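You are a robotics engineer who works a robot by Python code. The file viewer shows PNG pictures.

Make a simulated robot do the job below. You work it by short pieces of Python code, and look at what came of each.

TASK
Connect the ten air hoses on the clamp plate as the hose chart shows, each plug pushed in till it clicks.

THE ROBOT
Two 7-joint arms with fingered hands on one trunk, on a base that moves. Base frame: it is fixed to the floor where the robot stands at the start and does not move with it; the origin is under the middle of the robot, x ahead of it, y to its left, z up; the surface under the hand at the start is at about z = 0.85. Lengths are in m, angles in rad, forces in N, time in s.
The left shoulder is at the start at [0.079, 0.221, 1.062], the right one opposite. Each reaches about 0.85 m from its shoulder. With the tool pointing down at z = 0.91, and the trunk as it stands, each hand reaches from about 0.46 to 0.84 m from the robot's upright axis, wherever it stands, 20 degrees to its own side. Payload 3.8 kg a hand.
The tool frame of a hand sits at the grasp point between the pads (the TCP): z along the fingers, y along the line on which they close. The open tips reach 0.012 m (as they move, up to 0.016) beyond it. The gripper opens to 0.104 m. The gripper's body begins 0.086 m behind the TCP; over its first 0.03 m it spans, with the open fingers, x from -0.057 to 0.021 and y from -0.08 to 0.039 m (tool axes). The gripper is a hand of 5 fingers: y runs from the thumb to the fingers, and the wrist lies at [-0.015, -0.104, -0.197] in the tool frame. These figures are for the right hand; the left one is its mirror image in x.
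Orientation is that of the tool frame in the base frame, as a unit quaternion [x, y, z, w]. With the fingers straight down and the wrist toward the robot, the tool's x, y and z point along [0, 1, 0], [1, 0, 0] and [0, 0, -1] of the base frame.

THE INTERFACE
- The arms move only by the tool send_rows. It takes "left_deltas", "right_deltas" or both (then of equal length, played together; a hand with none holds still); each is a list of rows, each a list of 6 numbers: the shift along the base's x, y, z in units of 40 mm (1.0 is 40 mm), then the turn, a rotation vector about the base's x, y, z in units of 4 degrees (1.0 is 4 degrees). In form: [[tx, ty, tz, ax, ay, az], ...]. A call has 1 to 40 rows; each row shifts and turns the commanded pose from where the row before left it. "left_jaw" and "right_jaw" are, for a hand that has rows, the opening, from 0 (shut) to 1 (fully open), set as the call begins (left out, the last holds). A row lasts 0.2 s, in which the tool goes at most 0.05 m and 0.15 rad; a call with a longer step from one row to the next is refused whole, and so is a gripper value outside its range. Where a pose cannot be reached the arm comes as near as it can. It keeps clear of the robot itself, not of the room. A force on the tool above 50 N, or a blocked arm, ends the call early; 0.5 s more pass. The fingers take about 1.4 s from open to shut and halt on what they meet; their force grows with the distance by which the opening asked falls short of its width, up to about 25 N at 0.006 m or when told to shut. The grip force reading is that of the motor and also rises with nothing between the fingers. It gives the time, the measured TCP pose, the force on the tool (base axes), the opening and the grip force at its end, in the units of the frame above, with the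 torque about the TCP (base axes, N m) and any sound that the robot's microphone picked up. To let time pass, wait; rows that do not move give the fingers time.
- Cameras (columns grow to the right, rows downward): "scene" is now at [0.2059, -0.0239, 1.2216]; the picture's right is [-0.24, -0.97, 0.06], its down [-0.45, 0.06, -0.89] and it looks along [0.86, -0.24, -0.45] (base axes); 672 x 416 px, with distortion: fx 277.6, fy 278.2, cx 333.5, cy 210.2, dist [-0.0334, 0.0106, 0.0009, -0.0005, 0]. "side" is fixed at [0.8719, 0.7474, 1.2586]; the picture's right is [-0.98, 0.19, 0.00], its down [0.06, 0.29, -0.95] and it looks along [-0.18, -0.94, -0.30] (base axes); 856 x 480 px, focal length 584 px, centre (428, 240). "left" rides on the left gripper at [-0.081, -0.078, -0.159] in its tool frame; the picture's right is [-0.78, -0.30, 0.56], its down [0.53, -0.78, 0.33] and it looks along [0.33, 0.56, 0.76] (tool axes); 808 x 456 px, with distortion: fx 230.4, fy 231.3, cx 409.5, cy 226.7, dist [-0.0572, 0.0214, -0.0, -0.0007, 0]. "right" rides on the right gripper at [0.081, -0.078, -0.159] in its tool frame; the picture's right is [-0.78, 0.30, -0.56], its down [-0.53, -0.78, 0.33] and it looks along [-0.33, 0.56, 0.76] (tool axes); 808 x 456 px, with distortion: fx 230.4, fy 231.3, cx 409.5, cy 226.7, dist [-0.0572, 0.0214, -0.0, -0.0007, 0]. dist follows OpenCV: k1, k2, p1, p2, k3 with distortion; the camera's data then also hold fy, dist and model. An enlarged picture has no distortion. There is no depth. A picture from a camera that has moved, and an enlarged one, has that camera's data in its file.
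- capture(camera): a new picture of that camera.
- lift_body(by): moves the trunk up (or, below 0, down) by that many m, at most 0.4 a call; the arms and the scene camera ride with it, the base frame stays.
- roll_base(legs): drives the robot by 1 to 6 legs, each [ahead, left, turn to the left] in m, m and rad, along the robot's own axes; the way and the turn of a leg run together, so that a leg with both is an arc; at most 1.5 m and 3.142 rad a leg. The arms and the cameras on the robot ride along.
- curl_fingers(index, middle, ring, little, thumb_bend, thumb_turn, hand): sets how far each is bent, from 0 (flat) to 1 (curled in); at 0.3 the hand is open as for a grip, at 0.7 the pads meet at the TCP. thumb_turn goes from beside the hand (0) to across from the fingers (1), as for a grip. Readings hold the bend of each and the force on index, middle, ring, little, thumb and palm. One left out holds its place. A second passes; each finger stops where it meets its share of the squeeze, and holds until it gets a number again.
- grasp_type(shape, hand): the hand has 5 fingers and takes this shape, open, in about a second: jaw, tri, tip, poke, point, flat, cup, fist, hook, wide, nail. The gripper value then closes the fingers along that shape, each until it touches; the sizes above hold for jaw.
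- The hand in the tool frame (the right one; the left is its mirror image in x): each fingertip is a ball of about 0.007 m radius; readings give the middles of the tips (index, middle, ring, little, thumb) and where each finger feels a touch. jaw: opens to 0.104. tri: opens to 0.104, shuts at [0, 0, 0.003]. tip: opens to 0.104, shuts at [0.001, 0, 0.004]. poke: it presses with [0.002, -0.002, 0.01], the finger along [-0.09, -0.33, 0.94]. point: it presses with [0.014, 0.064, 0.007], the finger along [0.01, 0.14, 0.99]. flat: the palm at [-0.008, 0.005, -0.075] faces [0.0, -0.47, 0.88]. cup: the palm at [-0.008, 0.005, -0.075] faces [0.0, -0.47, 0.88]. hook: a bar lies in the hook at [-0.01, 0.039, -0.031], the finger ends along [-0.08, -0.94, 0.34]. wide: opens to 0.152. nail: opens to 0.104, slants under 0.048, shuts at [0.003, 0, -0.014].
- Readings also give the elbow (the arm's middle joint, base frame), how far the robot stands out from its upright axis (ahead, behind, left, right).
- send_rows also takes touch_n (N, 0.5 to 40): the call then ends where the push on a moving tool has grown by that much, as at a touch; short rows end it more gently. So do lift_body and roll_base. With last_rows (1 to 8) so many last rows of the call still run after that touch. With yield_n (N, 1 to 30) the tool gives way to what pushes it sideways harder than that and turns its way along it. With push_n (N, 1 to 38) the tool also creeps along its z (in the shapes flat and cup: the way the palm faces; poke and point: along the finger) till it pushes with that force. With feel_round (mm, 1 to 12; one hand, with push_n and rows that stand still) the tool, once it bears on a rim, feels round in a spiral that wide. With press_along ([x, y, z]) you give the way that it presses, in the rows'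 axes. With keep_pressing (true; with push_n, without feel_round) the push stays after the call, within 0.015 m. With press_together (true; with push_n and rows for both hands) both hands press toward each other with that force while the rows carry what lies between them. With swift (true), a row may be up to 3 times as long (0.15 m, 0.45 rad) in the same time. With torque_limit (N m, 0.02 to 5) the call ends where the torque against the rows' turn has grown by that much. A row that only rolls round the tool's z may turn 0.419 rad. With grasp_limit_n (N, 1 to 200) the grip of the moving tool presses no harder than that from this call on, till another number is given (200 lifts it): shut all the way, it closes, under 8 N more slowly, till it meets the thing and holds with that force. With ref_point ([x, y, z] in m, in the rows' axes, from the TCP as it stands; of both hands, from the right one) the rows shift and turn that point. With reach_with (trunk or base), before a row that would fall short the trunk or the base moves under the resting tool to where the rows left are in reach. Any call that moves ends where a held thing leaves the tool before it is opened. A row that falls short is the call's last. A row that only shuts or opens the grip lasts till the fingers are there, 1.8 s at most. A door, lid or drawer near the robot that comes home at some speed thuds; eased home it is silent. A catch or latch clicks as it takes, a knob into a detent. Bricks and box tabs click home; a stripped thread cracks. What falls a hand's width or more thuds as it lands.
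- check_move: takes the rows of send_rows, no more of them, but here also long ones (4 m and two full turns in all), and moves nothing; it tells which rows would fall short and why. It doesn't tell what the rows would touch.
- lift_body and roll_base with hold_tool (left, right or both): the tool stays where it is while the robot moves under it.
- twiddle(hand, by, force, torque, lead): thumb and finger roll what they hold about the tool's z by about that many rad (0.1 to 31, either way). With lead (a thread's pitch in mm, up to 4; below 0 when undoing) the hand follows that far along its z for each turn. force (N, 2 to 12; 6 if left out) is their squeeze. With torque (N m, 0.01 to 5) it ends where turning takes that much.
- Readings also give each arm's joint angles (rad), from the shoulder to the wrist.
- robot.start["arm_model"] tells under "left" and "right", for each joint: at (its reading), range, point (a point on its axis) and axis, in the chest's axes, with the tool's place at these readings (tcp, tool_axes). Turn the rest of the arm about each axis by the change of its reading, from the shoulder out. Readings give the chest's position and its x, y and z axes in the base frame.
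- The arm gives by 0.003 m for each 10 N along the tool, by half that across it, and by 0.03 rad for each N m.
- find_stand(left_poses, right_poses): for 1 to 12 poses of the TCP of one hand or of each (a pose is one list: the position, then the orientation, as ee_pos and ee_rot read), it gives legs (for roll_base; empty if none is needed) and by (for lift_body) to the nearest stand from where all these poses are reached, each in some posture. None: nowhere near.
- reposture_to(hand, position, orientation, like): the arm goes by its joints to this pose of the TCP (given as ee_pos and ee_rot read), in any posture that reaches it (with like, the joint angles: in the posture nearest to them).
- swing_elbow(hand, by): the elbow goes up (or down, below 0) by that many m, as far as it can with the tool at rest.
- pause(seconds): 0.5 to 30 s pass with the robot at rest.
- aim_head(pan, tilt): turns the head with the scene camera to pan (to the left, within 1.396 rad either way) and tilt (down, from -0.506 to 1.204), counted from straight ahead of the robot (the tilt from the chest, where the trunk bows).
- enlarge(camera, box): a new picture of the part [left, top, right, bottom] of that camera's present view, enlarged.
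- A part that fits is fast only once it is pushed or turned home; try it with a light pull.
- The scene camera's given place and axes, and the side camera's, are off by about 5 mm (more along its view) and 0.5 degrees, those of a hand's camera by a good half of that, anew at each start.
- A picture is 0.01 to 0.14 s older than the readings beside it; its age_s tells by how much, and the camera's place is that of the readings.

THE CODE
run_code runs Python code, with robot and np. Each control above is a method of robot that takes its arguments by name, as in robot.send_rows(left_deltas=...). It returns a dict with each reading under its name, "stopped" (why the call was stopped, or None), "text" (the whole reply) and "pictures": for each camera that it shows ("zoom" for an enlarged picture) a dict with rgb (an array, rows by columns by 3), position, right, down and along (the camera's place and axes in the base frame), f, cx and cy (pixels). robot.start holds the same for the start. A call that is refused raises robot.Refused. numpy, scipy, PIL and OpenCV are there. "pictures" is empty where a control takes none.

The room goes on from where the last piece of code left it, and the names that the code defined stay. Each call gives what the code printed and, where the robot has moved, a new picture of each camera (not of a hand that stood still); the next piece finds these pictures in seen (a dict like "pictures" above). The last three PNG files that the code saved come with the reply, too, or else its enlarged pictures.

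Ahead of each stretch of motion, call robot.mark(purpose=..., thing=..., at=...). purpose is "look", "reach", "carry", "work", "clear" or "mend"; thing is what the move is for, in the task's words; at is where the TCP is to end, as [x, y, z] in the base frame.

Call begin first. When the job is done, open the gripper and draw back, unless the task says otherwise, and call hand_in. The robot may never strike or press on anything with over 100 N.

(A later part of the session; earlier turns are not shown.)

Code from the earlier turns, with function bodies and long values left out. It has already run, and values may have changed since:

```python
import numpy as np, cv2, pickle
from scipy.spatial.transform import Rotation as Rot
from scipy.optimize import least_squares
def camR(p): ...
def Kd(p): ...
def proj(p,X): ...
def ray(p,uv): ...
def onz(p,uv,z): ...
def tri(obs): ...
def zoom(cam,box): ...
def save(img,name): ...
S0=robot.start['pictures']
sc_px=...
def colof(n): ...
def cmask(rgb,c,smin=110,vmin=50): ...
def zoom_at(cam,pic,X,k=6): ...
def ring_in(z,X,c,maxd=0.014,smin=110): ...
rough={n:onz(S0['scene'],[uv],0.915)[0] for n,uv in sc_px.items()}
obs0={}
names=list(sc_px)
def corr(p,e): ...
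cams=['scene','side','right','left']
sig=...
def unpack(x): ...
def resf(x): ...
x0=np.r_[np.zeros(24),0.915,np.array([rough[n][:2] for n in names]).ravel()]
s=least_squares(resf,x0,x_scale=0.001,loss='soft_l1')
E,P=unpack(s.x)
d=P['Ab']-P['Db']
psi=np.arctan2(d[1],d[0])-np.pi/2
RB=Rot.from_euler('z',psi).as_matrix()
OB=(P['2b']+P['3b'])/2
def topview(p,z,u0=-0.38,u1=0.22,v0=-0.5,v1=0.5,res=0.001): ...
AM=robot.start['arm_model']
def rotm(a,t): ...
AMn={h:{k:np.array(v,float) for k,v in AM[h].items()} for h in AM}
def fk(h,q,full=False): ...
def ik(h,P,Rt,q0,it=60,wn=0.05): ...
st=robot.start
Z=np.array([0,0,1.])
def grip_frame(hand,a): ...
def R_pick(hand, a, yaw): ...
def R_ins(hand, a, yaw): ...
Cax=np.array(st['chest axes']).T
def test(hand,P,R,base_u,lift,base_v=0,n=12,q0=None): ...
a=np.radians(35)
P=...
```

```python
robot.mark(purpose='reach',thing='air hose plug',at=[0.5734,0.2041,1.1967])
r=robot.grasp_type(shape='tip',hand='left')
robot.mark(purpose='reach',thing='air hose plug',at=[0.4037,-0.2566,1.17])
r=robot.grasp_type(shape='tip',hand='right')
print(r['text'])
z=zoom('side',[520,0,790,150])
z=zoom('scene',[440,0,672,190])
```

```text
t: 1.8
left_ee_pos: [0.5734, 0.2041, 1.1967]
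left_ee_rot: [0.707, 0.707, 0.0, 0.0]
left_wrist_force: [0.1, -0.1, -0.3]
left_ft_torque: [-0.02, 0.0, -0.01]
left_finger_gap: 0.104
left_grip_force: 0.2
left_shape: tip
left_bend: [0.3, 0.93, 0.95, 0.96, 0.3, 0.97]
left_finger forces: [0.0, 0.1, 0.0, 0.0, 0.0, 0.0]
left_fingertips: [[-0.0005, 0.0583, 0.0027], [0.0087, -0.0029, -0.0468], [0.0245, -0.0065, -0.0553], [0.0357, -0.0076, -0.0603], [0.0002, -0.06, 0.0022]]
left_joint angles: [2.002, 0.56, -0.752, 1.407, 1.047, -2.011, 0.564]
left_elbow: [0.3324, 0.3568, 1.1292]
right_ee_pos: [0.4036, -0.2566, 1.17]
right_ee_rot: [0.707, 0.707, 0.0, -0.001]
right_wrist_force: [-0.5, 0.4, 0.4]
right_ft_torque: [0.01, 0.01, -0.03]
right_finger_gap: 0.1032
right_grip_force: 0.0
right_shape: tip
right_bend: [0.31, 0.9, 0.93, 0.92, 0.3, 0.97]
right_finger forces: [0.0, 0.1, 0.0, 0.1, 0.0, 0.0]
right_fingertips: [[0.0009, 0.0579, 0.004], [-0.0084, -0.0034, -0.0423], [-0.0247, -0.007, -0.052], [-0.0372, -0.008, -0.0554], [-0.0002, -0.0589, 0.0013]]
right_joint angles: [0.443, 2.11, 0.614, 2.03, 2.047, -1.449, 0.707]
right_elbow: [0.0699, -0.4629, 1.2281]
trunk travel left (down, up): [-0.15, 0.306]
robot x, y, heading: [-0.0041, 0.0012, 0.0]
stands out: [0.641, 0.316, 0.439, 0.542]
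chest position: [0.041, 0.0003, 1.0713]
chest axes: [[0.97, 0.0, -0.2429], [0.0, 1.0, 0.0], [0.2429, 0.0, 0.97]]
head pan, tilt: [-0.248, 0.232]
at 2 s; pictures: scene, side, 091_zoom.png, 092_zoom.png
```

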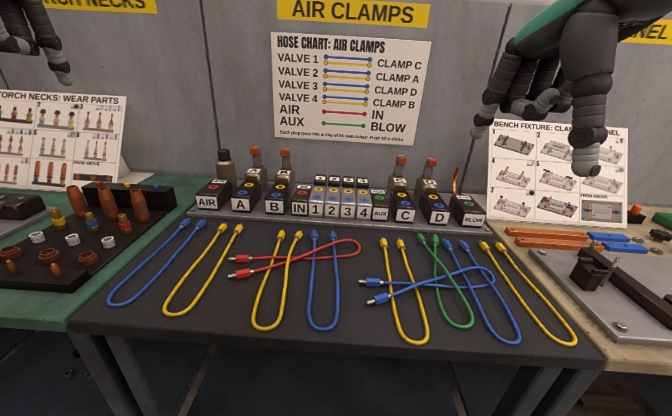

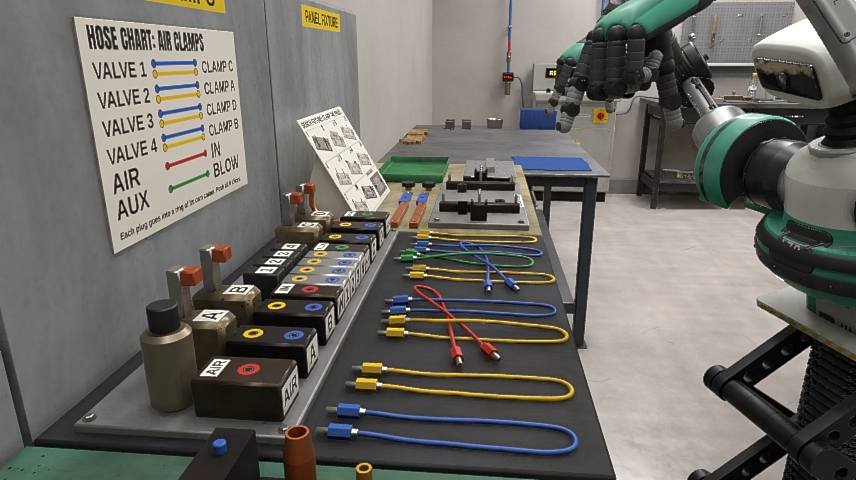

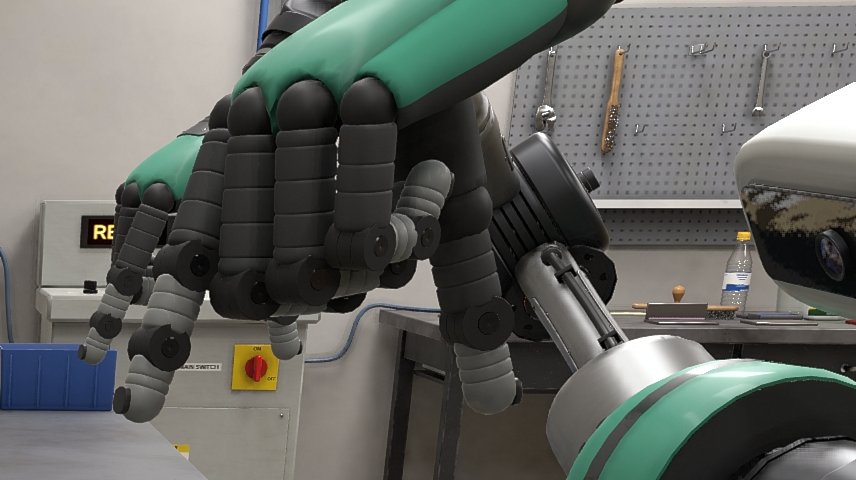

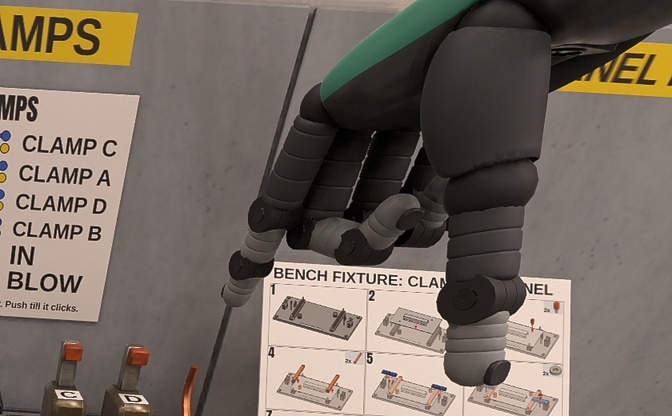

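```python
def pose(r,h): return np.array(r[h+'_ee_pos'],float),Rot.from_quat(r[h+'_ee_rot']).as_matrix()
zs=corr(zoom('side',[520,0,790,150]),E['side'])
Pl,Rl=pose(r,'left')
def on_toolx(z,uv,x,P,R):
    v=ray(z,[uv])[0]@R; o=(z['position']-P)@R; t=(x-o[0])/v[0]; return o+t*v
for nm,uv,x in [('midPIP',(243,290),.009),('midlow',(240,320),.009),('ringPIP',(303,277),.027),('ringlow',(300,307),.027),('litPIP',(358,247),.046),('litlow',(355,270),.046),('litMCP',(367,102),.046),('ringMCP',(305,107),.027),('midMCP',(250,105),.009),('littip',(432,178),.0357),('idxtip',(143,403),0),('idxDIP',(160,345),-.003),('idxPIP',(187,265),-.006),('idxMCP',(222,110),-.012),('thtip',(486,392),0),('thIP',(478,322),-.002),('thMCP',(452,215),-.004),('thbase',(430,130),-.006)]:
    print(nm,on_toolx(zs,uv,x,Pl,Rl))
print(zs['f'],np.linalg.norm(zs['position']-Pl))
print(proj(zs,Pl+np.array(r['left_fingertips'])@Rl.T))
for c in ('left','right'):
    p=robot.capture(camera=c)['pictures'][c]; Ph,Rh=pose(r,c)
    print(c,proj(p,Ph+np.array(r[c+'_fingertips'])@Rh.T), (p['position']-Ph)@Rh, Rh.T@camR(p))
    save(p['rgb'],c+'.png')
```

```text
midPIP [ 0.009   0.0348 -0.0296]
midlow [ 0.009   0.0349 -0.0208]
ringPIP [ 0.027   0.0252 -0.0341]
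ringlow [ 0.027   0.0253 -0.0256]
litPIP [ 0.046   0.0195 -0.0432]
litlow [ 0.046   0.0197 -0.0369]
litMCP [ 0.046   0.0212 -0.0815]
ringMCP [ 0.027   0.0295 -0.0809]
midMCP [ 0.009   0.0374 -0.082 ]
littip [ 0.0357 -0.0071 -0.0616]
idxtip [0.     0.0603 0.0044]
idxDIP [-0.003   0.0547 -0.0128]
idxPIP [-0.006   0.0464 -0.0363]
idxMCP [-0.012   0.0361 -0.0813]
thtip [ 0.     -0.0559  0.0034]
thIP [-0.002  -0.0514 -0.0182]
thMCP [-0.004  -0.0393 -0.0507]
thbase [-0.006  -0.0299 -0.0757]
1851.2 0.6220247013096496
[[148.7912 397.1157]
 [363.9258 229.7192]
 [406.3156 200.7798]
 [432.9292 182.9203]
 [498.5754 387.8267]]
left [[395.4506 217.9286]
 [365.3912 266.7117]
 [341.0535 279.9048]
 [324.4256 287.6864]
 [438.4598 345.2545]] [-0.0819 -0.0783 -0.1592] [[-0.7765  0.5351  0.3326]
 [-0.2969 -0.7764  0.5559]
 [ 0.5557  0.333   0.7618]]
right [[422.5252 217.9894]
 [449.5906 268.3595]
 [475.4519 281.4932]
 [491.2389 290.2091]
 [381.7787 344.6185]] [ 0.082  -0.0777 -0.1571] [[-0.7749 -0.535  -0.3367]
 [ 0.2946 -0.7769  0.5565]
 [-0.5592  0.3321  0.7596]]
at 2 s; pictures: left.png, right.png
```

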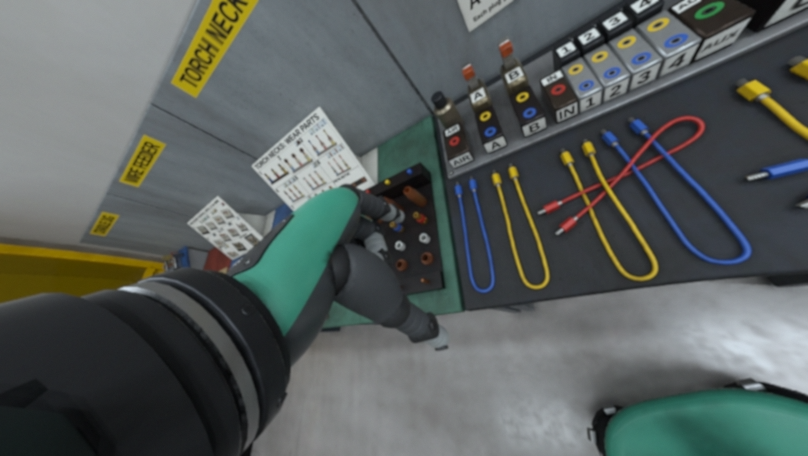

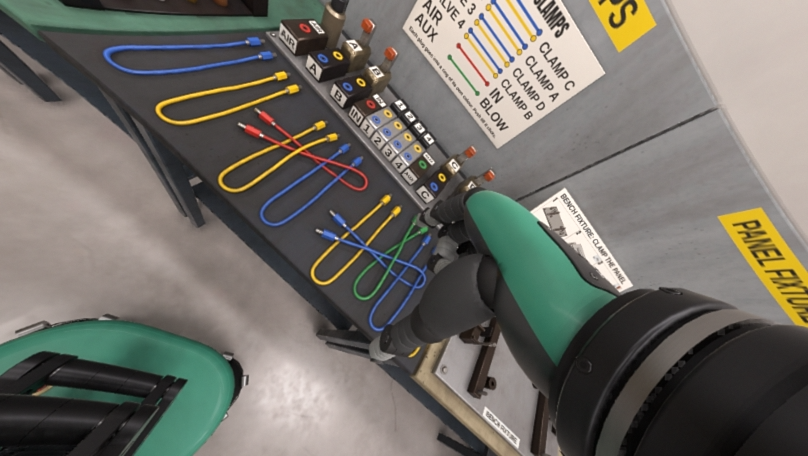

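```python
def toB(X): return (np.asarray(X)-OB)@RB
def toW(X): return np.asarray(X)@RB.T+OB
za=corr(zoom('side',[170,190,420,440]),E['side']); zb=corr(zoom('scene',[180,135,350,240]),E['scene'])
for nm,ua,ub in [('sol1',(373,153),(556,173)),('labA',(268,240),(293,143)),('labB',(321,191),(411,151)),('padA',(228,165),(297,63)),('cap',(172,221),(174,63)),('AIR',(338,344),(134,206))]:
    X,e=tri([(za,ua),(zb,ub)]); print(nm,toB(X),e)
sd=corr(S0['side'],E['side']); sc=corr(S0['scene'],E['scene'])
print('edge',toB(onz(sd,[[613,478],[566,300],[549,235]],0.85)),toB(onz(sc,[[68,322],[606,364]],0.85)))
for y in (0.0,0.12,-0.12):
    for uv in [(757,300),(704,375),(755,255),(750,55)]:
        v=ray(sd,[uv])[0]; t=(y-sd['position'][1])/v[1]; print(y,uv,sd['position']+t*v)
zc=corr(zoom('side',[300,330,460,460]),E['side'])
for nm,uv in [('tip',(191,371)),('front',(238,374)),('back',(325,378)),('fer',(346,380)),('tip2',(227,295)),('front2',(272,297)),('back2',(354,302)),('fer2',(374,304))]:
    print(nm,toB(onz(zc,[uv],0.858))[0])
z=zoom('side',[310,395,385,445])
z=zoom('side',[225,350,285,390])
z=zoom('scene',[350,265,410,312])
```

```text
sol1 [0.1106 0.0625 0.9222] [0.0007 0.0007]
labA [0.1092 0.2638 0.9331] [0.0006 0.0006]
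labB [0.1094 0.1736 0.9326] [0.0004 0.0004]
padA [0.1315 0.2633 0.9881] [0.0004 0.0004]
cap [0.1211 0.3529 0.986 ] [0.0005 0.0005]
AIR [0.0257 0.3536 0.9091] [0.0003 0.0003]
edge [[-0.3814  0.4277  0.85  ]
 [-0.3916 -0.0295  0.85  ]
 [-0.4009 -0.4238  0.85  ]] [[-0.3903  0.4152  0.85  ]
 [-0.3978 -0.4134  0.85  ]]
0.0 (757, 300) [0.1984 0.     0.888 ]
0.0 (704, 375) [ 0.2724 -0.      0.7612]
0.0 (755, 255) [0.2166 0.     0.9649]
0.0 (750, 55) [0.2802 0.     1.2599]
0.12 (757, 300) [0.3068 0.12   0.9475]
0.12 (704, 375) [0.3689 0.12   0.8411]
0.12 (755, 255) [0.3221 0.12   1.0121]
0.12 (750, 55) [0.3755 0.12   1.2596]
-0.12 (757, 300) [ 0.09   -0.12    0.8285]
-0.12 (704, 375) [ 0.1759 -0.12    0.6812]
-0.12 (755, 255) [ 0.1111 -0.12    0.9177]
-0.12 (750, 55) [ 0.185  -0.12    1.2602]
tip [-0.0627  0.3905  0.858 ]
front [-0.0773  0.3906  0.858 ]
back [-0.104  0.39   0.858]
fer [-0.1105  0.3903  0.858 ]
tip2 [-0.063   0.3503  0.858 ]
front2 [-0.0777  0.35    0.858 ]
back2 [-0.1045  0.3502  0.858 ]
fer2 [-0.1111  0.3506  0.858 ]
at 2 s; pictures: 100_zoom.png, 101_zoom.png, 102_zoom.png
```

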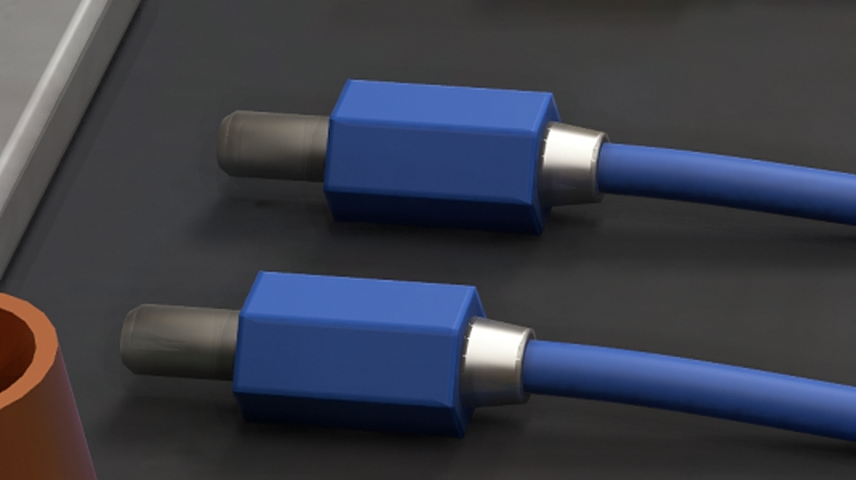

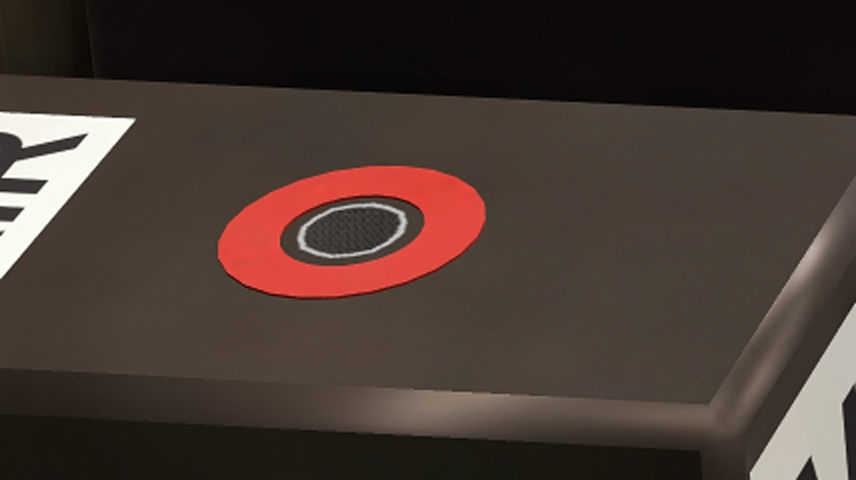

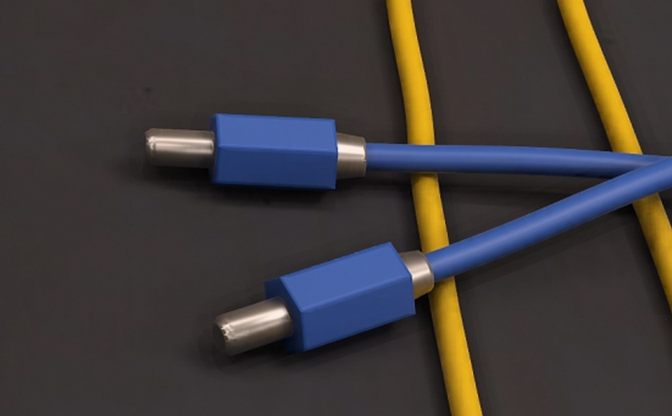

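```python
A_=np.radians(40)
def best(hand,P,R,bu,bv,lift,hd=0):
    Rz=Rot.from_euler('z',hd).as_matrix(); C=Rz@Cax
    c=np.array([bu,bv,1.071+lift])+Rz@[0.045,0,0]; Pc=C.T@(np.array(P)-c); Rc=C.T@R
    b=None
    for q0 in ([0.8,0.7,-0.8,1.5,1.2,-0.9,-1.3],[1.2,0.7,-1.0,1.3,1.2,-0.9,1.0],[0.8,0.7,-0.8,1.5,1.8,-1.5,-2.5]):
        q,e,mg=ik(hand,Pc,Rc,q0)
        if e<0.002 and q[5]<0.1 and (b is None or mg>b[1]): b=(q,mg)
    return b
jobsL=[('B2l',[-0.1,0.058,.86],R_pick('right',A_,0)),('B1r',[-0.09,0.35,.86],R_pick('right',A_,0)),('B1l',[-0.09,0.39,.86],R_pick('right',A_,0)),('R1',[-0.212,0.2,.86],R_pick('right',A_,np.pi/2)),('R2',[-0.257,0.183,.86],R_pick('right',A_,np.radians(112))),
('AIR',[0.025,0.352,.925],R_ins('right',A_,0)),('Ay',[0.055,0.262,.925],R_ins('right',A_,0)),('1b',[0,0.063,.925],R_ins('right',A_,0)),('Cb',[0,-0.172,.925],R_ins('right',A_,-0.3)),('4y',[0.055,-0.063,.925],R_ins('right',A_,0)),
('BX2',[-0.298,-0.078,.86],R_pick('right',A_,np.radians(112))),('Y4r',[-0.1,-0.397,.86],R_pick('right',A_,0)),('BLOW',[0.025,-0.352,.925],R_ins('right',A_,-0.6)),('Dy',[0.055,-0.262,.925],R_ins('right',A_,-0.3))]
for bu,bv,lift in [(-0.66,0.25,0.12),(-0.66,0.25,0.2),(-0.66,0.0,0.12),(-0.70,0.25,0.12)]:
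    print(bu,bv,lift)
    for nm,P_,R_ in jobsL:
        b=best('right',P_,R_,bu,bv,lift); print('  ',nm,None if b is None else (b[0].round(2),round(b[1],2)))
z=zoom('side',[680,270,856,480])
z=zoom('right',[0,300,270,456])
```

```text
-0.66 0.25 0.12
   B2l (array([ 1.11,  1.26, -1.34,  1.99,  1.24, -0.22, -1.16]), np.float64(0.53))
   B1r (array([ 1.18,  0.41, -1.41,  1.74,  0.29, -0.71, -0.27]), np.float64(0.78))
   B1l (array([ 1.2 ,  0.29, -1.44,  1.64,  0.27, -0.73, -0.23]), np.float64(0.69))
   R1 (array([ 1.03,  0.61, -0.96,  1.45,  1.97, -1.69, -2.74]), np.float64(0.26))
   R2 (array([ 1.17,  0.59, -1.17,  1.43,  2.02, -1.88, -2.96]), np.float64(0.04))
   AIR (array([ 1.31,  0.24, -1.12,  1.22,  0.85, -0.76,  1.14]), np.float64(0.64))
   Ay (array([ 1.3 ,  0.38, -1.06,  1.18,  1.08, -0.74,  0.87]), np.float64(0.79))
   1b (array([ 1.1 ,  0.9 , -0.88,  1.49,  1.47, -0.75,  0.53]), np.float64(1.03))
   Cb (array([ 0.87,  1.07, -0.51,  1.22,  1.67, -0.81,  0.25]), np.float64(1.18))
   4y (array([ 1.21,  0.73, -0.66,  0.88,  1.66, -1.01, -0.03]), np.float64(0.84))
   BX2 (array([ 1.39,  1.17, -1.55,  1.43,  2.1 , -2.  ,  2.75]), np.float64(0.01))
   Y4r None
   BLOW None
   Dy None
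-0.66 0.25 0.2
   B2l (array([ 1.19,  1.14, -1.62,  1.8 ,  0.7 , -0.02, -0.67]), np.float64(0.71))
   B1r (array([ 1.05,  0.36, -1.43,  1.55,  0.12, -0.55, -0.22]), np.float64(0.76))
   B1l (array([ 1.07,  0.23, -1.45,  1.45,  0.1 , -0.57, -0.19]), np.float64(0.63))
   R1 (array([ 0.96,  0.52, -0.99,  1.24,  1.87, -1.66, -2.93]), np.float64(0.08))
   R2 None
   AIR (array([ 1.2 ,  0.18, -1.13,  1.06,  0.82, -0.6 ,  1.05]), np.float64(0.58))
   Ay (array([ 1.22,  0.32, -1.09,  1.02,  1.12, -0.58,  0.74]), np.float64(0.72))
   1b (array([ 0.98,  0.82, -0.88,  1.35,  1.5 , -0.64,  0.36]), np.float64(1.16))
   Cb (array([ 0.84,  0.97, -0.59,  1.06,  1.78, -0.71,  0.04]), np.float64(1.03))
   4y (array([ 1.16,  0.59, -0.57,  0.64,  1.65, -0.96, -0.27]), np.float64(0.6))
   BX2 (array([ 1.19,  1.03, -1.46,  1.23,  1.98, -1.93,  2.63]), np.float64(0.07))
   Y4r None
   BLOW None
   Dy None
-0.66 0.0 0.12
   B2l (array([ 1.14,  0.55, -1.39,  1.86,  0.31, -0.69, -0.29]), np.float64(0.66))
   B1r None
   B1l None
   R1 (array([ 1.2 , -0.05, -1.13,  0.97,  1.85, -1.47, -2.63]), np.float64(0.36))
   R2 (array([ 1.28, -0.15, -1.23,  0.82,  1.9 , -1.75, -2.88]), np.float64(0.12))
   AIR None
   Ay None
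   1b (array([ 1.23,  0.39, -1.08,  1.43,  0.82, -0.81,  1.17]), np.float64(0.79))
   Cb (array([ 1.01,  0.91, -0.86,  1.7 ,  0.89, -0.76,  1.24]), np.float64(0.81))
   4y (array([ 1.27,  0.54, -1.01,  1.24,  1.24, -0.74,  0.71]), np.float64(0.94))
   BX2 (array([ 1.09,  0.71, -1.14,  1.63,  2.03, -1.83, -2.9 ]), np.float64(0.1))
   Y4r (array([ 0.14,  0.89,  0.18,  1.61,  1.77, -1.01, -2.21]), np.float64(0.79))
   BLOW (array([ 0.96,  1.1 , -0.78,  1.53,  0.99, -0.66,  1.24]), np.float64(0.98))
   Dy (array([ 1.26,  0.94, -1.07,  1.34,  1.36, -0.62,  0.81]), np.float64(1.18))
-0.7 0.25 0.12
   B2l (array([ 1.09,  1.15, -1.24,  1.84,  1.45, -0.3 , -1.39]), np.float64(0.68))
   B1r (array([ 1.23,  0.36, -1.41,  1.58,  0.4 , -0.62, -0.35]), np.float64(0.77))
   B1l (array([ 1.25,  0.24, -1.43,  1.48,  0.37, -0.64, -0.31]), np.float64(0.64))
   R1 (array([ 1.13,  0.51, -0.98,  1.22,  1.96, -1.75, -2.82]), np.float64(0.19))
   R2 None
   AIR (array([ 1.38,  0.12, -1.12,  0.94,  0.99, -0.7 ,  0.95]), np.float64(0.53))
   Ay (array([ 1.39,  0.25, -1.06,  0.88,  1.24, -0.7 ,  0.66]), np.float64(0.65))
   1b (array([ 1.17,  0.76, -0.87,  1.27,  1.49, -0.8 ,  0.41]), np.float64(1.16))
   Cb (array([ 1.11,  0.95, -0.68,  0.98,  1.69, -0.84,  0.16]), np.float64(0.94))
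   4y (array([ 1.51,  0.45, -0.59,  0.23,  1.57, -1.08, -0.35]), np.float64(0.19))
   BX2 None
   Y4r None
   BLOW None
   Dy None
at 2 s; pictures: 103_zoom.png, 104_zoom.png
```

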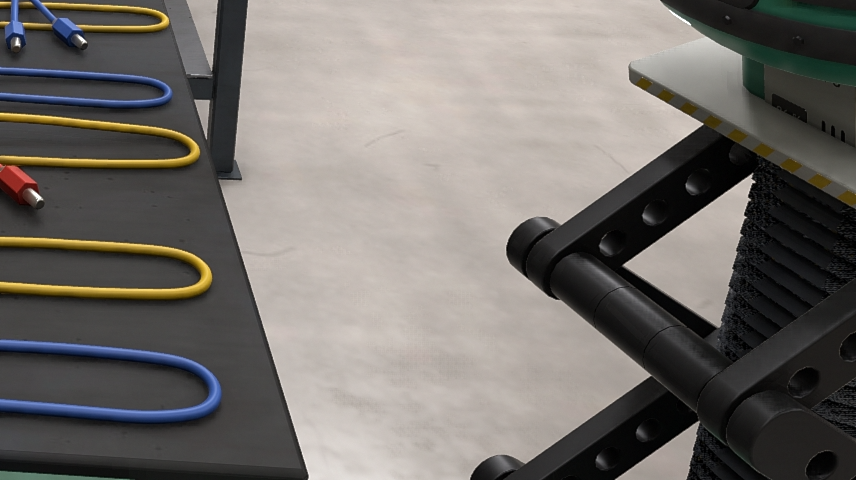

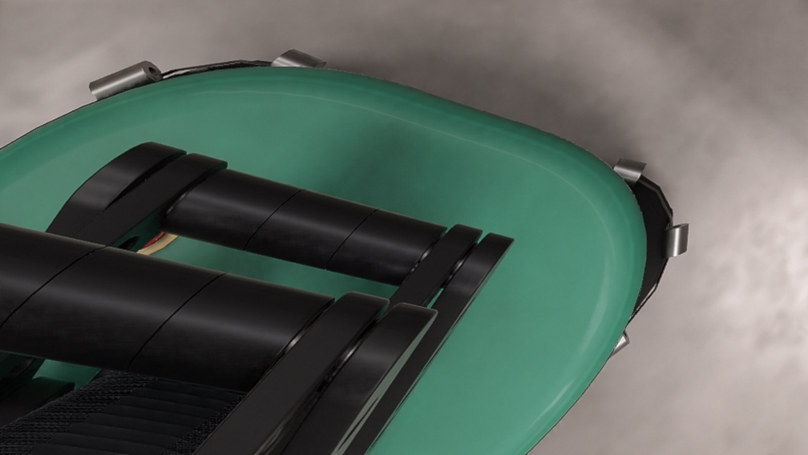

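```python
def base_leg(r,u,v,hd=0.0):
    x,y,h=r['robot x, y, heading']; T=toW([u,v,0])[:2]; d=T-np.array([x,y]); th=psi+hd-h
    a=-h-th/2; c,s=np.cos(a),np.sin(a); d=np.array([c*d[0]-s*d[1],s*d[0]+c*d[1]])
    if abs(th)>1e-4: d=d*(th/2)/np.sin(th/2)
    return [float(d[0]),float(d[1]),float(th)]
robot.mark(purpose='reach',thing='air hoses on the clamp plate',at=[0.56,-0.23,1.27])
r=robot.lift_body(by=0.10); print(r['stopped'],r['chest position'],r['chest axes'])
leg=base_leg(r,-0.675,0.17); print(leg)
r=robot.roll_base(legs=[leg]); print(r['stopped'],r['robot x, y, heading'],toB([*r['robot x, y, heading'][:2],0]))
r=robot.aim_head(pan=-0.15,tilt=0.55); print(r['text'])
```

```text
None [0.005, 0.0005, 1.1784] [[0.9935, 0.0, -0.1139], [0.0, 1.0, 0.0], [0.1139, 0.0, 0.9935]]
[0.22637067960454169, 0.1645984112534753, -0.28420875905285437]
None [0.2418, 0.1314, -0.272] [-0.6756  0.1696  0.    ]
t: 7.3
left_ee_pos: [0.8455, 0.1693, 1.2955]
left_ee_rot: [0.796, 0.605, -0.001, -0.001]
left_wrist_force: [1.2, 0.2, -0.3]
left_ft_torque: [0.01, -0.04, 0.01]
left_finger_gap: 0.104
left_grip_force: 0.0
left_shape: tip
left_bend: [0.3, 0.93, 0.95, 0.96, 0.3, 0.97]
left_finger forces: [0.0, 0.0, 0.0, 0.0, 0.0, 0.0]
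left_fingertips: [[-0.0005, 0.0583, 0.0027], [0.0087, -0.0029, -0.0468], [0.0245, -0.0065, -0.0553], [0.0357, -0.0076, -0.0603], [0.0002, -0.06, 0.0022]]
left_joint angles: [1.785, 0.424, -0.604, 1.278, 0.82, -2.009, 0.429]
left_elbow: [0.6287, 0.358, 1.2266]
right_ee_pos: [0.5593, -0.2279, 1.2693]
right_ee_rot: [0.796, 0.605, -0.001, -0.002]
right_wrist_force: [0.4, 0.0, 0.0]
right_ft_torque: [0.01, -0.04, -0.02]
right_finger_gap: 0.104
right_grip_force: 0.1
right_shape: tip
right_bend: [0.3, 0.93, 0.95, 0.96, 0.3, 0.97]
right_finger forces: [0.1, 0.0, 0.1, 0.0, 0.0, 0.0]
right_fingertips: [[0.0009, 0.0583, 0.0019], [-0.009, -0.0037, -0.0472], [-0.0249, -0.0071, -0.0551], [-0.0357, -0.0075, -0.0622], [-0.0006, -0.0601, 0.0026]]
right_joint angles: [0.225, 2.185, 0.574, 1.969, 2.042, -1.337, 0.672]
right_elbow: [0.165, -0.3197, 1.3554]
trunk travel left (down, up): [-0.25, 0.207]
robot x, y, heading: [0.2416, 0.1314, -0.272]
stands out: [0.64, 0.32, 0.403, 0.531]
chest position: [0.242, 0.1277, 1.1772]
chest axes: [[0.9569, -0.2675, -0.1131], [0.2692, 0.9631, 0.0001], [0.1089, -0.0305, 0.9936]]
head pan, tilt: [-0.15, 0.55]
at 7 s; pictures: scene, right, left, side
```

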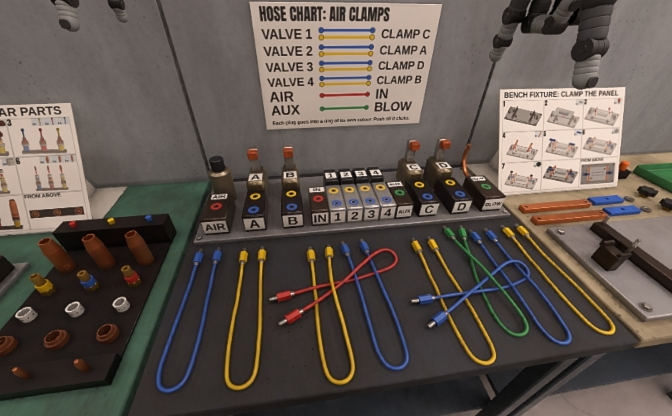

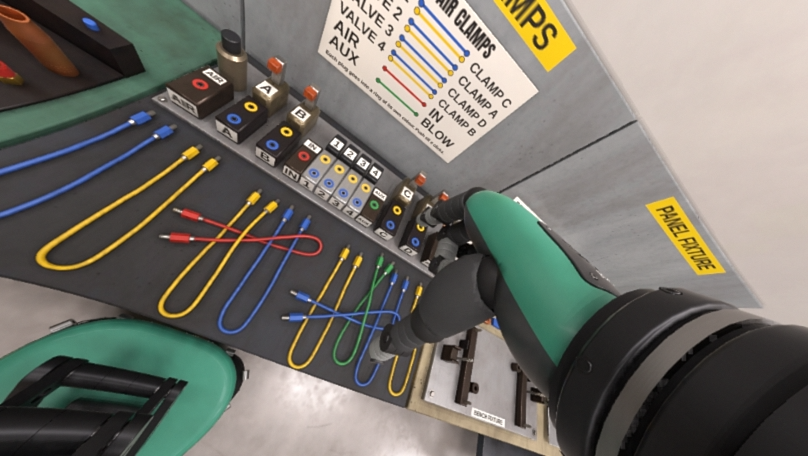

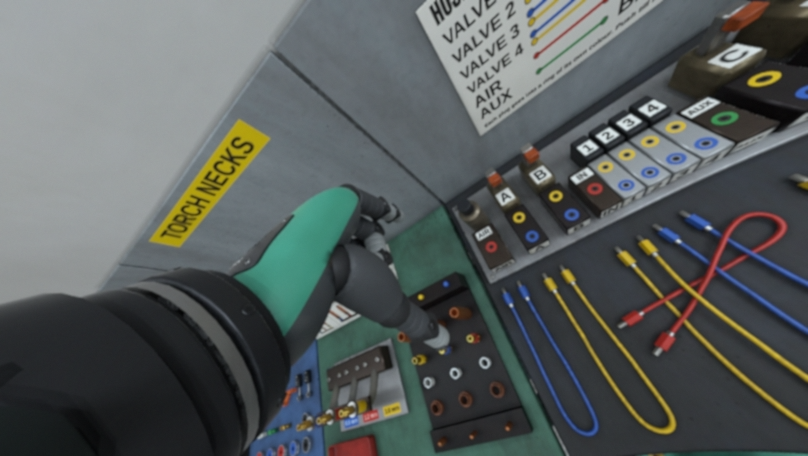

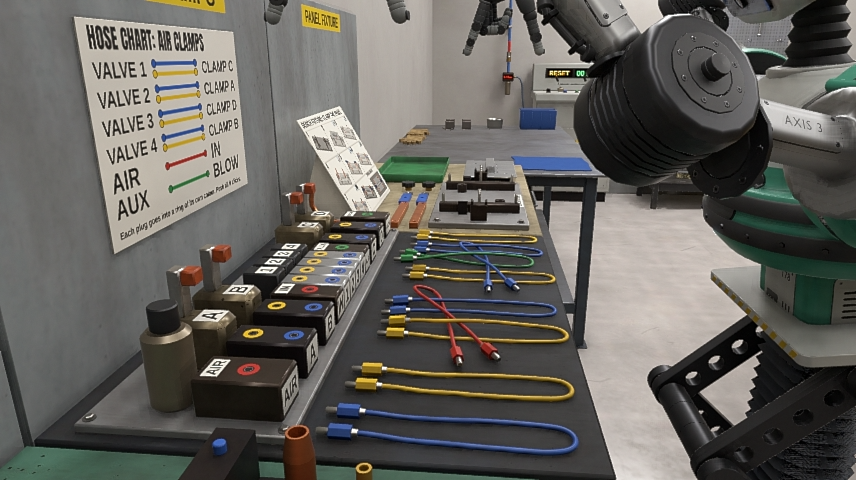

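```python
NOM={'AIR':(.025,.352),'Ab':(0,.262),'Ay':(.055,.262),'Bb':(0,.172),'By':(.055,.172),'IN':(.025,.106),'1b':(0,.063),'1y':(.055,.063),'2b':(0,.021),'2y':(.055,.021),'3b':(0,-.021),'3y':(.055,-.021),'4b':(0,-.063),'4y':(.055,-.063),'AUX':(.025,-.106),'Cb':(0,-.172),'Cy':(.055,-.172),'Db':(0,-.262),'Dy':(.055,-.262),'BLOW':(.025,-.352)}
OBS=[(n,c,z,uv) for (n,c),(z,uv) in obs0.items()]
SOCK=dict(P)
def cap(c): return robot.capture(camera=c)['pictures'][c]
def add_obs(camlist,only=None,maxd=0.008,emax=0.0006):
    k=0
    for c in camlist:
        pic=cap(c)
        for n in (only or names):
            X=SOCK[n]; z=zoom_at(c,corr(pic,E[c]),X,6 if c in('scene','side') or np.linalg.norm(X-pic['position'])>0.25 else 4)
            if z is None: continue
            zc=corr(z,E[c]); q=ring_in(zc,X,colof(n),maxd)
            if q is None or q[2]>emax or abs(q[1]-0.0127)>0.0012: continue
            OBS.append((n,c,{k_:v for k_,v in z.items() if k_!='rgb'},q[0])); k+=1
    return k
def bundle(extra=None):
    global E,SOCK,OB,RB,psi,ZS
    def un(x):
        E_={c:x[6*i:6*i+6] for i,c in enumerate(cams)}; Rb=Rot.from_euler('z',x[27]).as_matrix()
        return E_,{n:x[24:27]+Rb@[*NOM[n],0] for n in names}
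    def rf(x):
        E_,P_=un(x); r=[]
        for n,c,z,uv in OBS:
            zc=corr(z,E_[c]); Xc=(P_[n]-zc['position'])@camR(zc)
            r+=[(zc['f']*Xc[0]/Xc[2]+zc['cx']-uv[0])/1.0,(zc.get('fy',zc['f'])*Xc[1]/Xc[2]+zc['cy']-uv[1])/1.0]
        for c in cams: r+=list(E_[c]/sig[c])
        if extra: r+=list(extra(E_))
        return np.array(r)
    x0=np.r_[np.concatenate([E[c] for c in cams]),OB[:2],SOCK['2b'][2],psi]
    s=least_squares(rf,x0,x_scale=0.001,loss='soft_l1')
    E,SOCK=un(s.x); psi=s.x[27]; RB=Rot.from_euler('z',psi).as_matrix(); OB=np.r_[s.x[24:26],0]; ZS=s.x[26]
    cov=np.linalg.inv(s.jac.T@s.jac)
    print('rms',np.std(s.fun),'OB',OB,'ZS',ZS,'psi',np.degrees(psi),'sd',np.sqrt(np.diag(cov))[24:])
    for c in cams: print(c,E[c])
print(add_obs(['scene','right','left']))
bundle()
save(topview(corr(cap('scene'),E['scene']),0.858),'t2.png')
```

```text
Traceback (most recent call last):
  File "code13", line 4, in <module>
    SOCK=dict(P)
TypeError: cannot convert dictionary update sequence element #0 to a sequence
at 7 s; pictures: none, as the robot has not moved
```

```python
ZS=0.9095
SOCK={n:toW([NOM[n][0]*1.005,NOM[n][1]*1.005,ZS]) for n in names}
def cap(c): return robot.capture(camera=c)['pictures'][c]
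def add_obs(camlist,only=None,maxd=0.008,emax=0.0006):
    k=0
    for c in camlist:
        pic=cap(c)
        for n in (only or names):
            X=SOCK[n]; z=zoom_at(c,corr(pic,E[c]),X,6 if c in('scene','side') or np.linalg.norm(X-pic['position'])>0.25 else 4)
            if z is None: continue
            zc=corr(z,E[c]); q=ring_in(zc,X,colof(n),maxd)
            if q is None or q[2]>emax or abs(q[1]-0.0127)>0.0012: continue
            OBS.append((n,c,{k_:v for k_,v in z.items() if k_!='rgb'},q[0])); k+=1
    return k
def bundle(extra=None):
    global E,SOCK,OB,RB,psi,ZS
    def un(x):
        E_={c:x[6*i:6*i+6] for i,c in enumerate(cams)}; Rb=Rot.from_euler('z',x[27]).as_matrix()
        return E_,{n:x[24:27]+Rb@[*NOM[n],0] for n in names}
    pre=[(n,c,z['position'],camR(z),z['f'],z.get('fy',z['f']),z['cx'],z['cy'],uv) for n,c,z,uv in OBS]
    def rf(x):
        E_,P_=un(x); r=[]; Re={c:Rot.from_rotvec(E_[c][3:]).as_matrix() for c in cams}
        for n,c,p,R,f,fy,cx,cy,uv in pre:
            Xc=((P_[n]-p)@R-E_[c][:3])@Re[c]
            r+=[f*Xc[0]/Xc[2]+cx-uv[0],fy*Xc[1]/Xc[2]+cy-uv[1]]
        for c in cams: r+=list(E_[c]/sig[c])
        if extra: r+=list(extra(E_))
        return np.array(r)
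    x0=np.r_[np.concatenate([E[c] for c in cams]),OB[:2],SOCK['2b'][2],psi]
    s=least_squares(rf,x0,x_scale=0.001,loss='soft_l1')
    E,SOCK=un(s.x); psi=s.x[27]; RB=Rot.from_euler('z',psi).as_matrix(); OB=np.r_[s.x[24:26],0]; ZS=s.x[26]
    cov=np.linalg.inv(s.jac.T@s.jac)
    print('rms',np.std(s.fun),'OB',OB,'ZS',ZS,'psi',np.degrees(psi),'sd',np.sqrt(np.diag(cov))[24:])
    for c in cams: print(c,E[c])
print(add_obs(['scene','right','left']))
bundle()
save(topview(corr(cap('scene'),E['scene']),0.858),'t2.png')
```

```text
54
rms 0.5964590939381893 OB [ 0.8394 -0.2195  0.    ] ZS 0.911975032675816 psi -16.31643024396586 sd [0.0007 0.0007 0.0017 0.0013]
scene [ 0.0014  0.0022 -0.0042 -0.0069 -0.0002  0.0068]
side [ 0.0013 -0.0019  0.0047 -0.0027 -0.0009 -0.0005]
right [-0.0025 -0.0018  0.0008 -0.0034  0.0017  0.0073]
left [-0.0023 -0.0037 -0.0049 -0.0107  0.004  -0.0001]
at 7 s; pictures: t2.png
```

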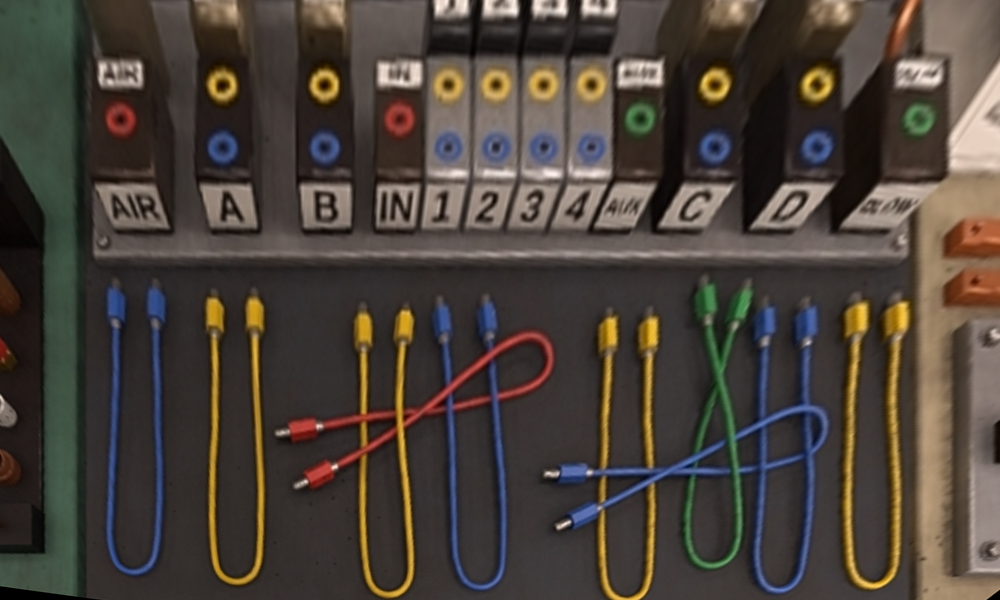

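```python
from scipy.spatial import ConvexHull
from scipy.ndimage import map_coordinates, gaussian_filter
RC,LB,RP,LP=0.0092,0.026,0.004,0.014
def pz(z,X):
    Xc=(np.atleast_2d(X)-z['position'])@z['R']
    return np.c_[z['f']*Xc[:,0]/Xc[:,2]+z['cx'],z.get('fy',z['f'])*Xc[:,1]/Xc[:,2]+z['cy']]
def view(c,X,k=None):
    pic=corr(cap(c),E[c]); d=np.linalg.norm(X-pic['position'])
    if k is None: k=6 if (c in('scene','side') or d>0.22) else 5
    z=zoom_at(c,pic,X,k)
    if z is None: return None
    z=corr(z,E[c]); z['R']=camR(z); z['cam']=c; return z
def chroma(rgb,c):
    a=gaussian_filter(rgb.astype(float),(0.8,0.8,0)); R,G,B=a[...,0],a[...,1],a[...,2]
    m={'b':B-np.maximum(R,G*0.8),'y':np.minimum(R,G*1.15)-B,'r':R-np.maximum(G,B),'g':G-np.maximum(R,B*0.9)}[c]
    return m/(a.max(2)+25)
def hexv(rc=None,lb=None):
    rc=rc or RC; lb=lb or LB
    a=np.arange(6)*np.pi/3; ring=np.c_[rc*np.cos(a),rc*np.sin(a)]
    return np.r_[np.c_[ring,np.full(6,lb/2)],np.c_[ring,np.full(6,-lb/2)]]
def circ(r,zz,n=24):
    a=np.arange(n)*2*np.pi/n; return np.c_[r*np.cos(a),r*np.sin(a),np.full(n,zz)]
def pinv_(): return np.r_[circ(RP,LB/2),circ(RP,LB/2+LP-0.001),circ(RP-0.001,LB/2+LP)]
def ferv(): return np.r_[circ(0.005,-LB/2),circ(0.004,-LB/2-0.007),circ(0.003,-LB/2-0.02)]
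def inside(poly,pts,m=0):
    poly=poly.astype(np.float32).reshape(-1,1,2)
    return np.array([cv2.pointPolygonTest(poly,(float(x),float(y)),True)>-m for x,y in pts])
def hull2(z,X):
    uv=pz(z,X); return uv[ConvexHull(uv).vertices]
def plug_frame(yaw,pitch=0,roll=0):  # world; local z = pin direction, local x horizontal (hex corners)
    h=np.array([np.cos(yaw)*np.cos(pitch),np.sin(yaw)*np.cos(pitch),np.sin(pitch)]); x=np.array([-np.sin(yaw),np.cos(yaw),0])
    return np.c_[x,np.cross(h,x),h]@Rot.from_euler('z',roll).as_matrix()
def edge_obs(z,C,Rp,c,rng,occ=(),pin=False):
    out=[]; Vl=hexv(); uv=pz(z,C+Vl@Rp.T); hv=ConvexHull(uv).vertices; cen=uv.mean(0)
    ppm=z['f']/np.linalg.norm(C-z['position'])/1000
    hp=hull2(z,C+pinv_()@Rp.T); hf=hull2(z,C+ferv()@Rp.T); hb=uv[hv]
    facing=(z['position']-C)@Rp[:,2]
    if 'ch'+c not in z: z['ch'+c]=chroma(z['rgb'],c)
    ch=z['ch'+c]; H,W=ch.shape; ts=np.arange(-rng*ppm,rng*ppm+.01,0.5)
    def occl(p):
        return any(np.linalg.norm(p-pz(z,o)[0])<ro*z['f']/np.linalg.norm(o-z['position']) for o,ro in occ)
    for i in range(len(hv)):
        a,b=hv[i],hv[(i+1)%len(hv)]; L=np.linalg.norm(uv[b]-uv[a]); t=(uv[b]-uv[a])/L; n=np.array([t[1],-t[0]])
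        if n@(uv[a]-cen)<0: n=-n
        k=int(L/ppm/1.2)
        for s in (np.arange(k)+0.5)/max(k,1):
            if min(s,1-s)*L<0.8*ppm: continue
            p=uv[a]+s*(uv[b]-uv[a])
            if not(5<p[0]<W-5 and 5<p[1]<H-5) or occl(p): continue
            if inside(hp if facing>0 else hf,[p],0.8*ppm)[0]: continue
            pr=map_coordinates(ch,[p[1]+ts*n[1],p[0]+ts*n[0]],order=1,mode='nearest')
            g=-np.gradient(pr); j=np.argmax(g*np.exp(-(ts/(rng*ppm))**2*0.7))
            if j<2 or j>len(ts)-3: continue
            w=max(3,int(1.2*ppm)); lo=pr[min(j+w,len(ts)-1)]; hi=pr[max(j-w,0)]
            if hi-lo<0.15 or hi<0.22: continue
            j0,j1=max(j-3,0),min(j+4,len(ts)); gg=np.clip(g[j0:j1],0,None)**2; tj=(ts[j0:j1]*gg).sum()/gg.sum()
            out.append((Vl[a]+s*(Vl[b]-Vl[a]),p+tj*n,n,ppm,1.0))
    if pin:
        if 'gr' not in z: z['gr']=gaussian_filter(np.log(z['rgb'].astype(float)+20),(0.8,0.8,0))
        vl=(z['position']-C)@Rp; e=np.array([-vl[1],vl[0],0]); e/=np.linalg.norm(e); ts2=np.arange(-min(rng,1.2)*ppm,min(rng,1.2)*ppm+.01,0.5)
        for sg in (1,-1):
            for zz in np.arange(LB/2+0.002,LB/2+LP-0.0015,0.0012):
                Xl=sg*e*RP+[0,0,zz]; p=pz(z,C+Rp@Xl)[0]; t=pz(z,C+Rp@(Xl+[0,0,.001]))[0]-p; t/=np.linalg.norm(t); n=np.array([t[1],-t[0]])
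                if not(5<p[0]<W-5 and 5<p[1]<H-5) or occl(p) or (facing<0 and inside(hb,[p],0.8*ppm)[0]): continue
                if n@(p-pz(z,C+Rp@[0,0,zz])[0])<0: n=-n
                pr=np.array([map_coordinates(z['gr'][...,k_],[p[1]+ts2*n[1],p[0]+ts2*n[0]],order=1,mode='nearest') for k_ in range(3)])
                g=np.linalg.norm(np.gradient(pr,axis=1),axis=0); j=np.argmax(g)
                if j<1 or j>len(ts2)-2 or g[j]<0.04: continue
                out.append((Xl,p+ts2[j]*n,n,ppm,0.8))
    return out
def fit_plug(views,C,Rp,c,prior,occ=(),pin=False,rngs=(4,2.5,1.5,1.2),shift=0.0007):
    C=np.array(C,float); Rp=Rp.copy(); sh=np.zeros((len(views),2))
    for rng in rngs:
        ob=[]
        for z,s_ in zip(views,sh):
            z2=z; z2['cx0']=z.get('cx0',z['cx']); z2['cy0']=z.get('cy0',z['cy']); z['cx']=z['cx0']+s_[0]; z['cy']=z['cy0']+s_[1]
            ob.append(edge_obs(z,C,Rp,c,rng,occ,pin and rng<2)); z['cx']=z['cx0']; z['cy']=z['cy0']
        arr=[[np.array([o[k] for o in o_]) for k in range(5)] if len(o_) else None for o_ in ob]
        def rf(x):
            C2=C+x[:3]; R2=Rp@Rot.from_rotvec(x[3:6]).as_matrix(); r=[]
            for i,(z,a) in enumerate(zip(views,arr)):
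                s_=x[6+2*i:8+2*i]; ppm=z['f']/np.linalg.norm(C-z['position'])
                r+=list(s_/shift*2)
                if a is None: continue
                e=((pz(z,C2+a[0]@R2.T)+s_*ppm-a[1])*a[2]).sum(1)/a[3]/0.25*a[4]
                r+=list(np.sign(e)*np.sqrt(np.log1p(e*e)))
            return np.r_[r,prior(C2,R2)]
        s=least_squares(rf,np.zeros(6+2*len(views)),x_scale=np.r_[[.001]*3,[.05]*3,[.001]*(2*len(views))])
        C=C+s.x[:3]; Rp=Rp@Rot.from_rotvec(s.x[3:6]).as_matrix()
        sh=np.array([s.x[6+2*i:8+2*i]*z['f']/np.linalg.norm(C-z['position']) for i,z in enumerate(views)])
    info=dict(n=[len(o) for o in ob],shift=(s.x[6:]*1000).round(1),rms=np.std(s.fun).round(2),ob=ob)
    return C,Rp,info
def overlay(views,C,Rp,name,info=None,half=0.036,marks=(),size=340):
    tiles=[]
    for i,z in enumerate(views):
        c0=pz(z,C+Rp@[0,0,0.006])[0]; hw=half*z['f']/np.linalg.norm(C-z['position']); k=size/(2*hw)
        M=np.array([[k,0,size/2-k*c0[0]],[0,k,size/2-k*c0[1]]]); im=cv2.warpAffine(z['rgb'],M,(size,size),flags=cv2.INTER_CUBIC)
        im=np.ascontiguousarray((255*(im/255.)**0.75).astype(np.uint8))
        T=lambda uv:(np.c_[uv,np.ones(len(uv))]@M.T)
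        for V in (hexv(),pinv_()):
            cv2.polylines(im,[(T(hull2(z,C+V@Rp.T))*16).astype(np.int32)],True,(255,255,255),1,cv2.LINE_AA,4)
        if info:
            for o in info['ob'][i]: cv2.circle(im,tuple((T(o[1][None])[0]*16).astype(int).tolist()),16,(255,0,255),-1,cv2.LINE_AA,4)
        for X,rr in marks: cv2.circle(im,tuple((T(pz(z,X))[0]*16).astype(int).tolist()),int(16*k*rr*z['f']/np.linalg.norm(X-z['position'])),(0,255,255),1,cv2.LINE_AA,4)
        tiles.append(im)
    save(np.hstack(tiles),name)
ZT=0.85
def table_prior(C2,R2): return np.r_[(C2[2]-ZT-0.008)/0.002,R2[2,2]/0.04,R2[2,0]/0.1]
def find_plug(u,v,yaw,c,camlist=('scene','side','right'),name='fit.png',occ=(),z0=None,**kw):
    C=toW([u,v,z0 or ZT+0.008]); Rp=plug_frame(psi+np.radians(yaw))
    views=[z for z in (view(k,C) for k in camlist) if z is not None]
    C,Rp,info=fit_plug(views,C,Rp,c,table_prior,occ=occ,**kw); overlay(views,C,Rp,name,info)
    d=Rp[:,2]@RB
    print('plug',toB(C),'yaw %.1f pitch %.1f roll %.1f'%(np.degrees(np.arctan2(d[1],d[0])),np.degrees(np.arcsin(d[2])),np.degrees(np.arcsin(Rp[2,0]))),info['n'],info['shift'],info['rms'])
    return C,Rp
C1,Rp1=find_plug(-0.101,0.057,2,'b',('scene','side','right','left'),'fit1.png')
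C2,Rp2=find_plug(-0.099,0.013,3,'b',('scene','side','right','left'),'fit2.png')
C3,Rp3=find_plug(-0.088,0.385,0,'b',('scene','side','right','left'),'fit3.png')
```

```text
plug [-0.1065  0.0576  0.8585] yaw 5.4 pitch -6.4 roll 2.7 [43, 14, 49, 111] [-0.2  0.   0.  -0.  -0.1 -0.1  0.  -0. ] 0.6
plug [-0.1043  0.0123  0.8577] yaw 4.8 pitch -4.1 roll 2.5 [46, 33, 58, 117] [-0.2 -0.   0.1 -0.1 -0.3 -0.   0.1 -0.1] 0.5
plug [-0.0888  0.3838  0.8572] yaw -1.0 pitch 0.1 roll -1.7 [56, 33, 72, 62] [ 0.1  0.4  0.1  0.3  0.1 -0.7  0.5 -0. ] 0.61
at 7 s; pictures: fit1.png, fit2.png, fit3.png
```

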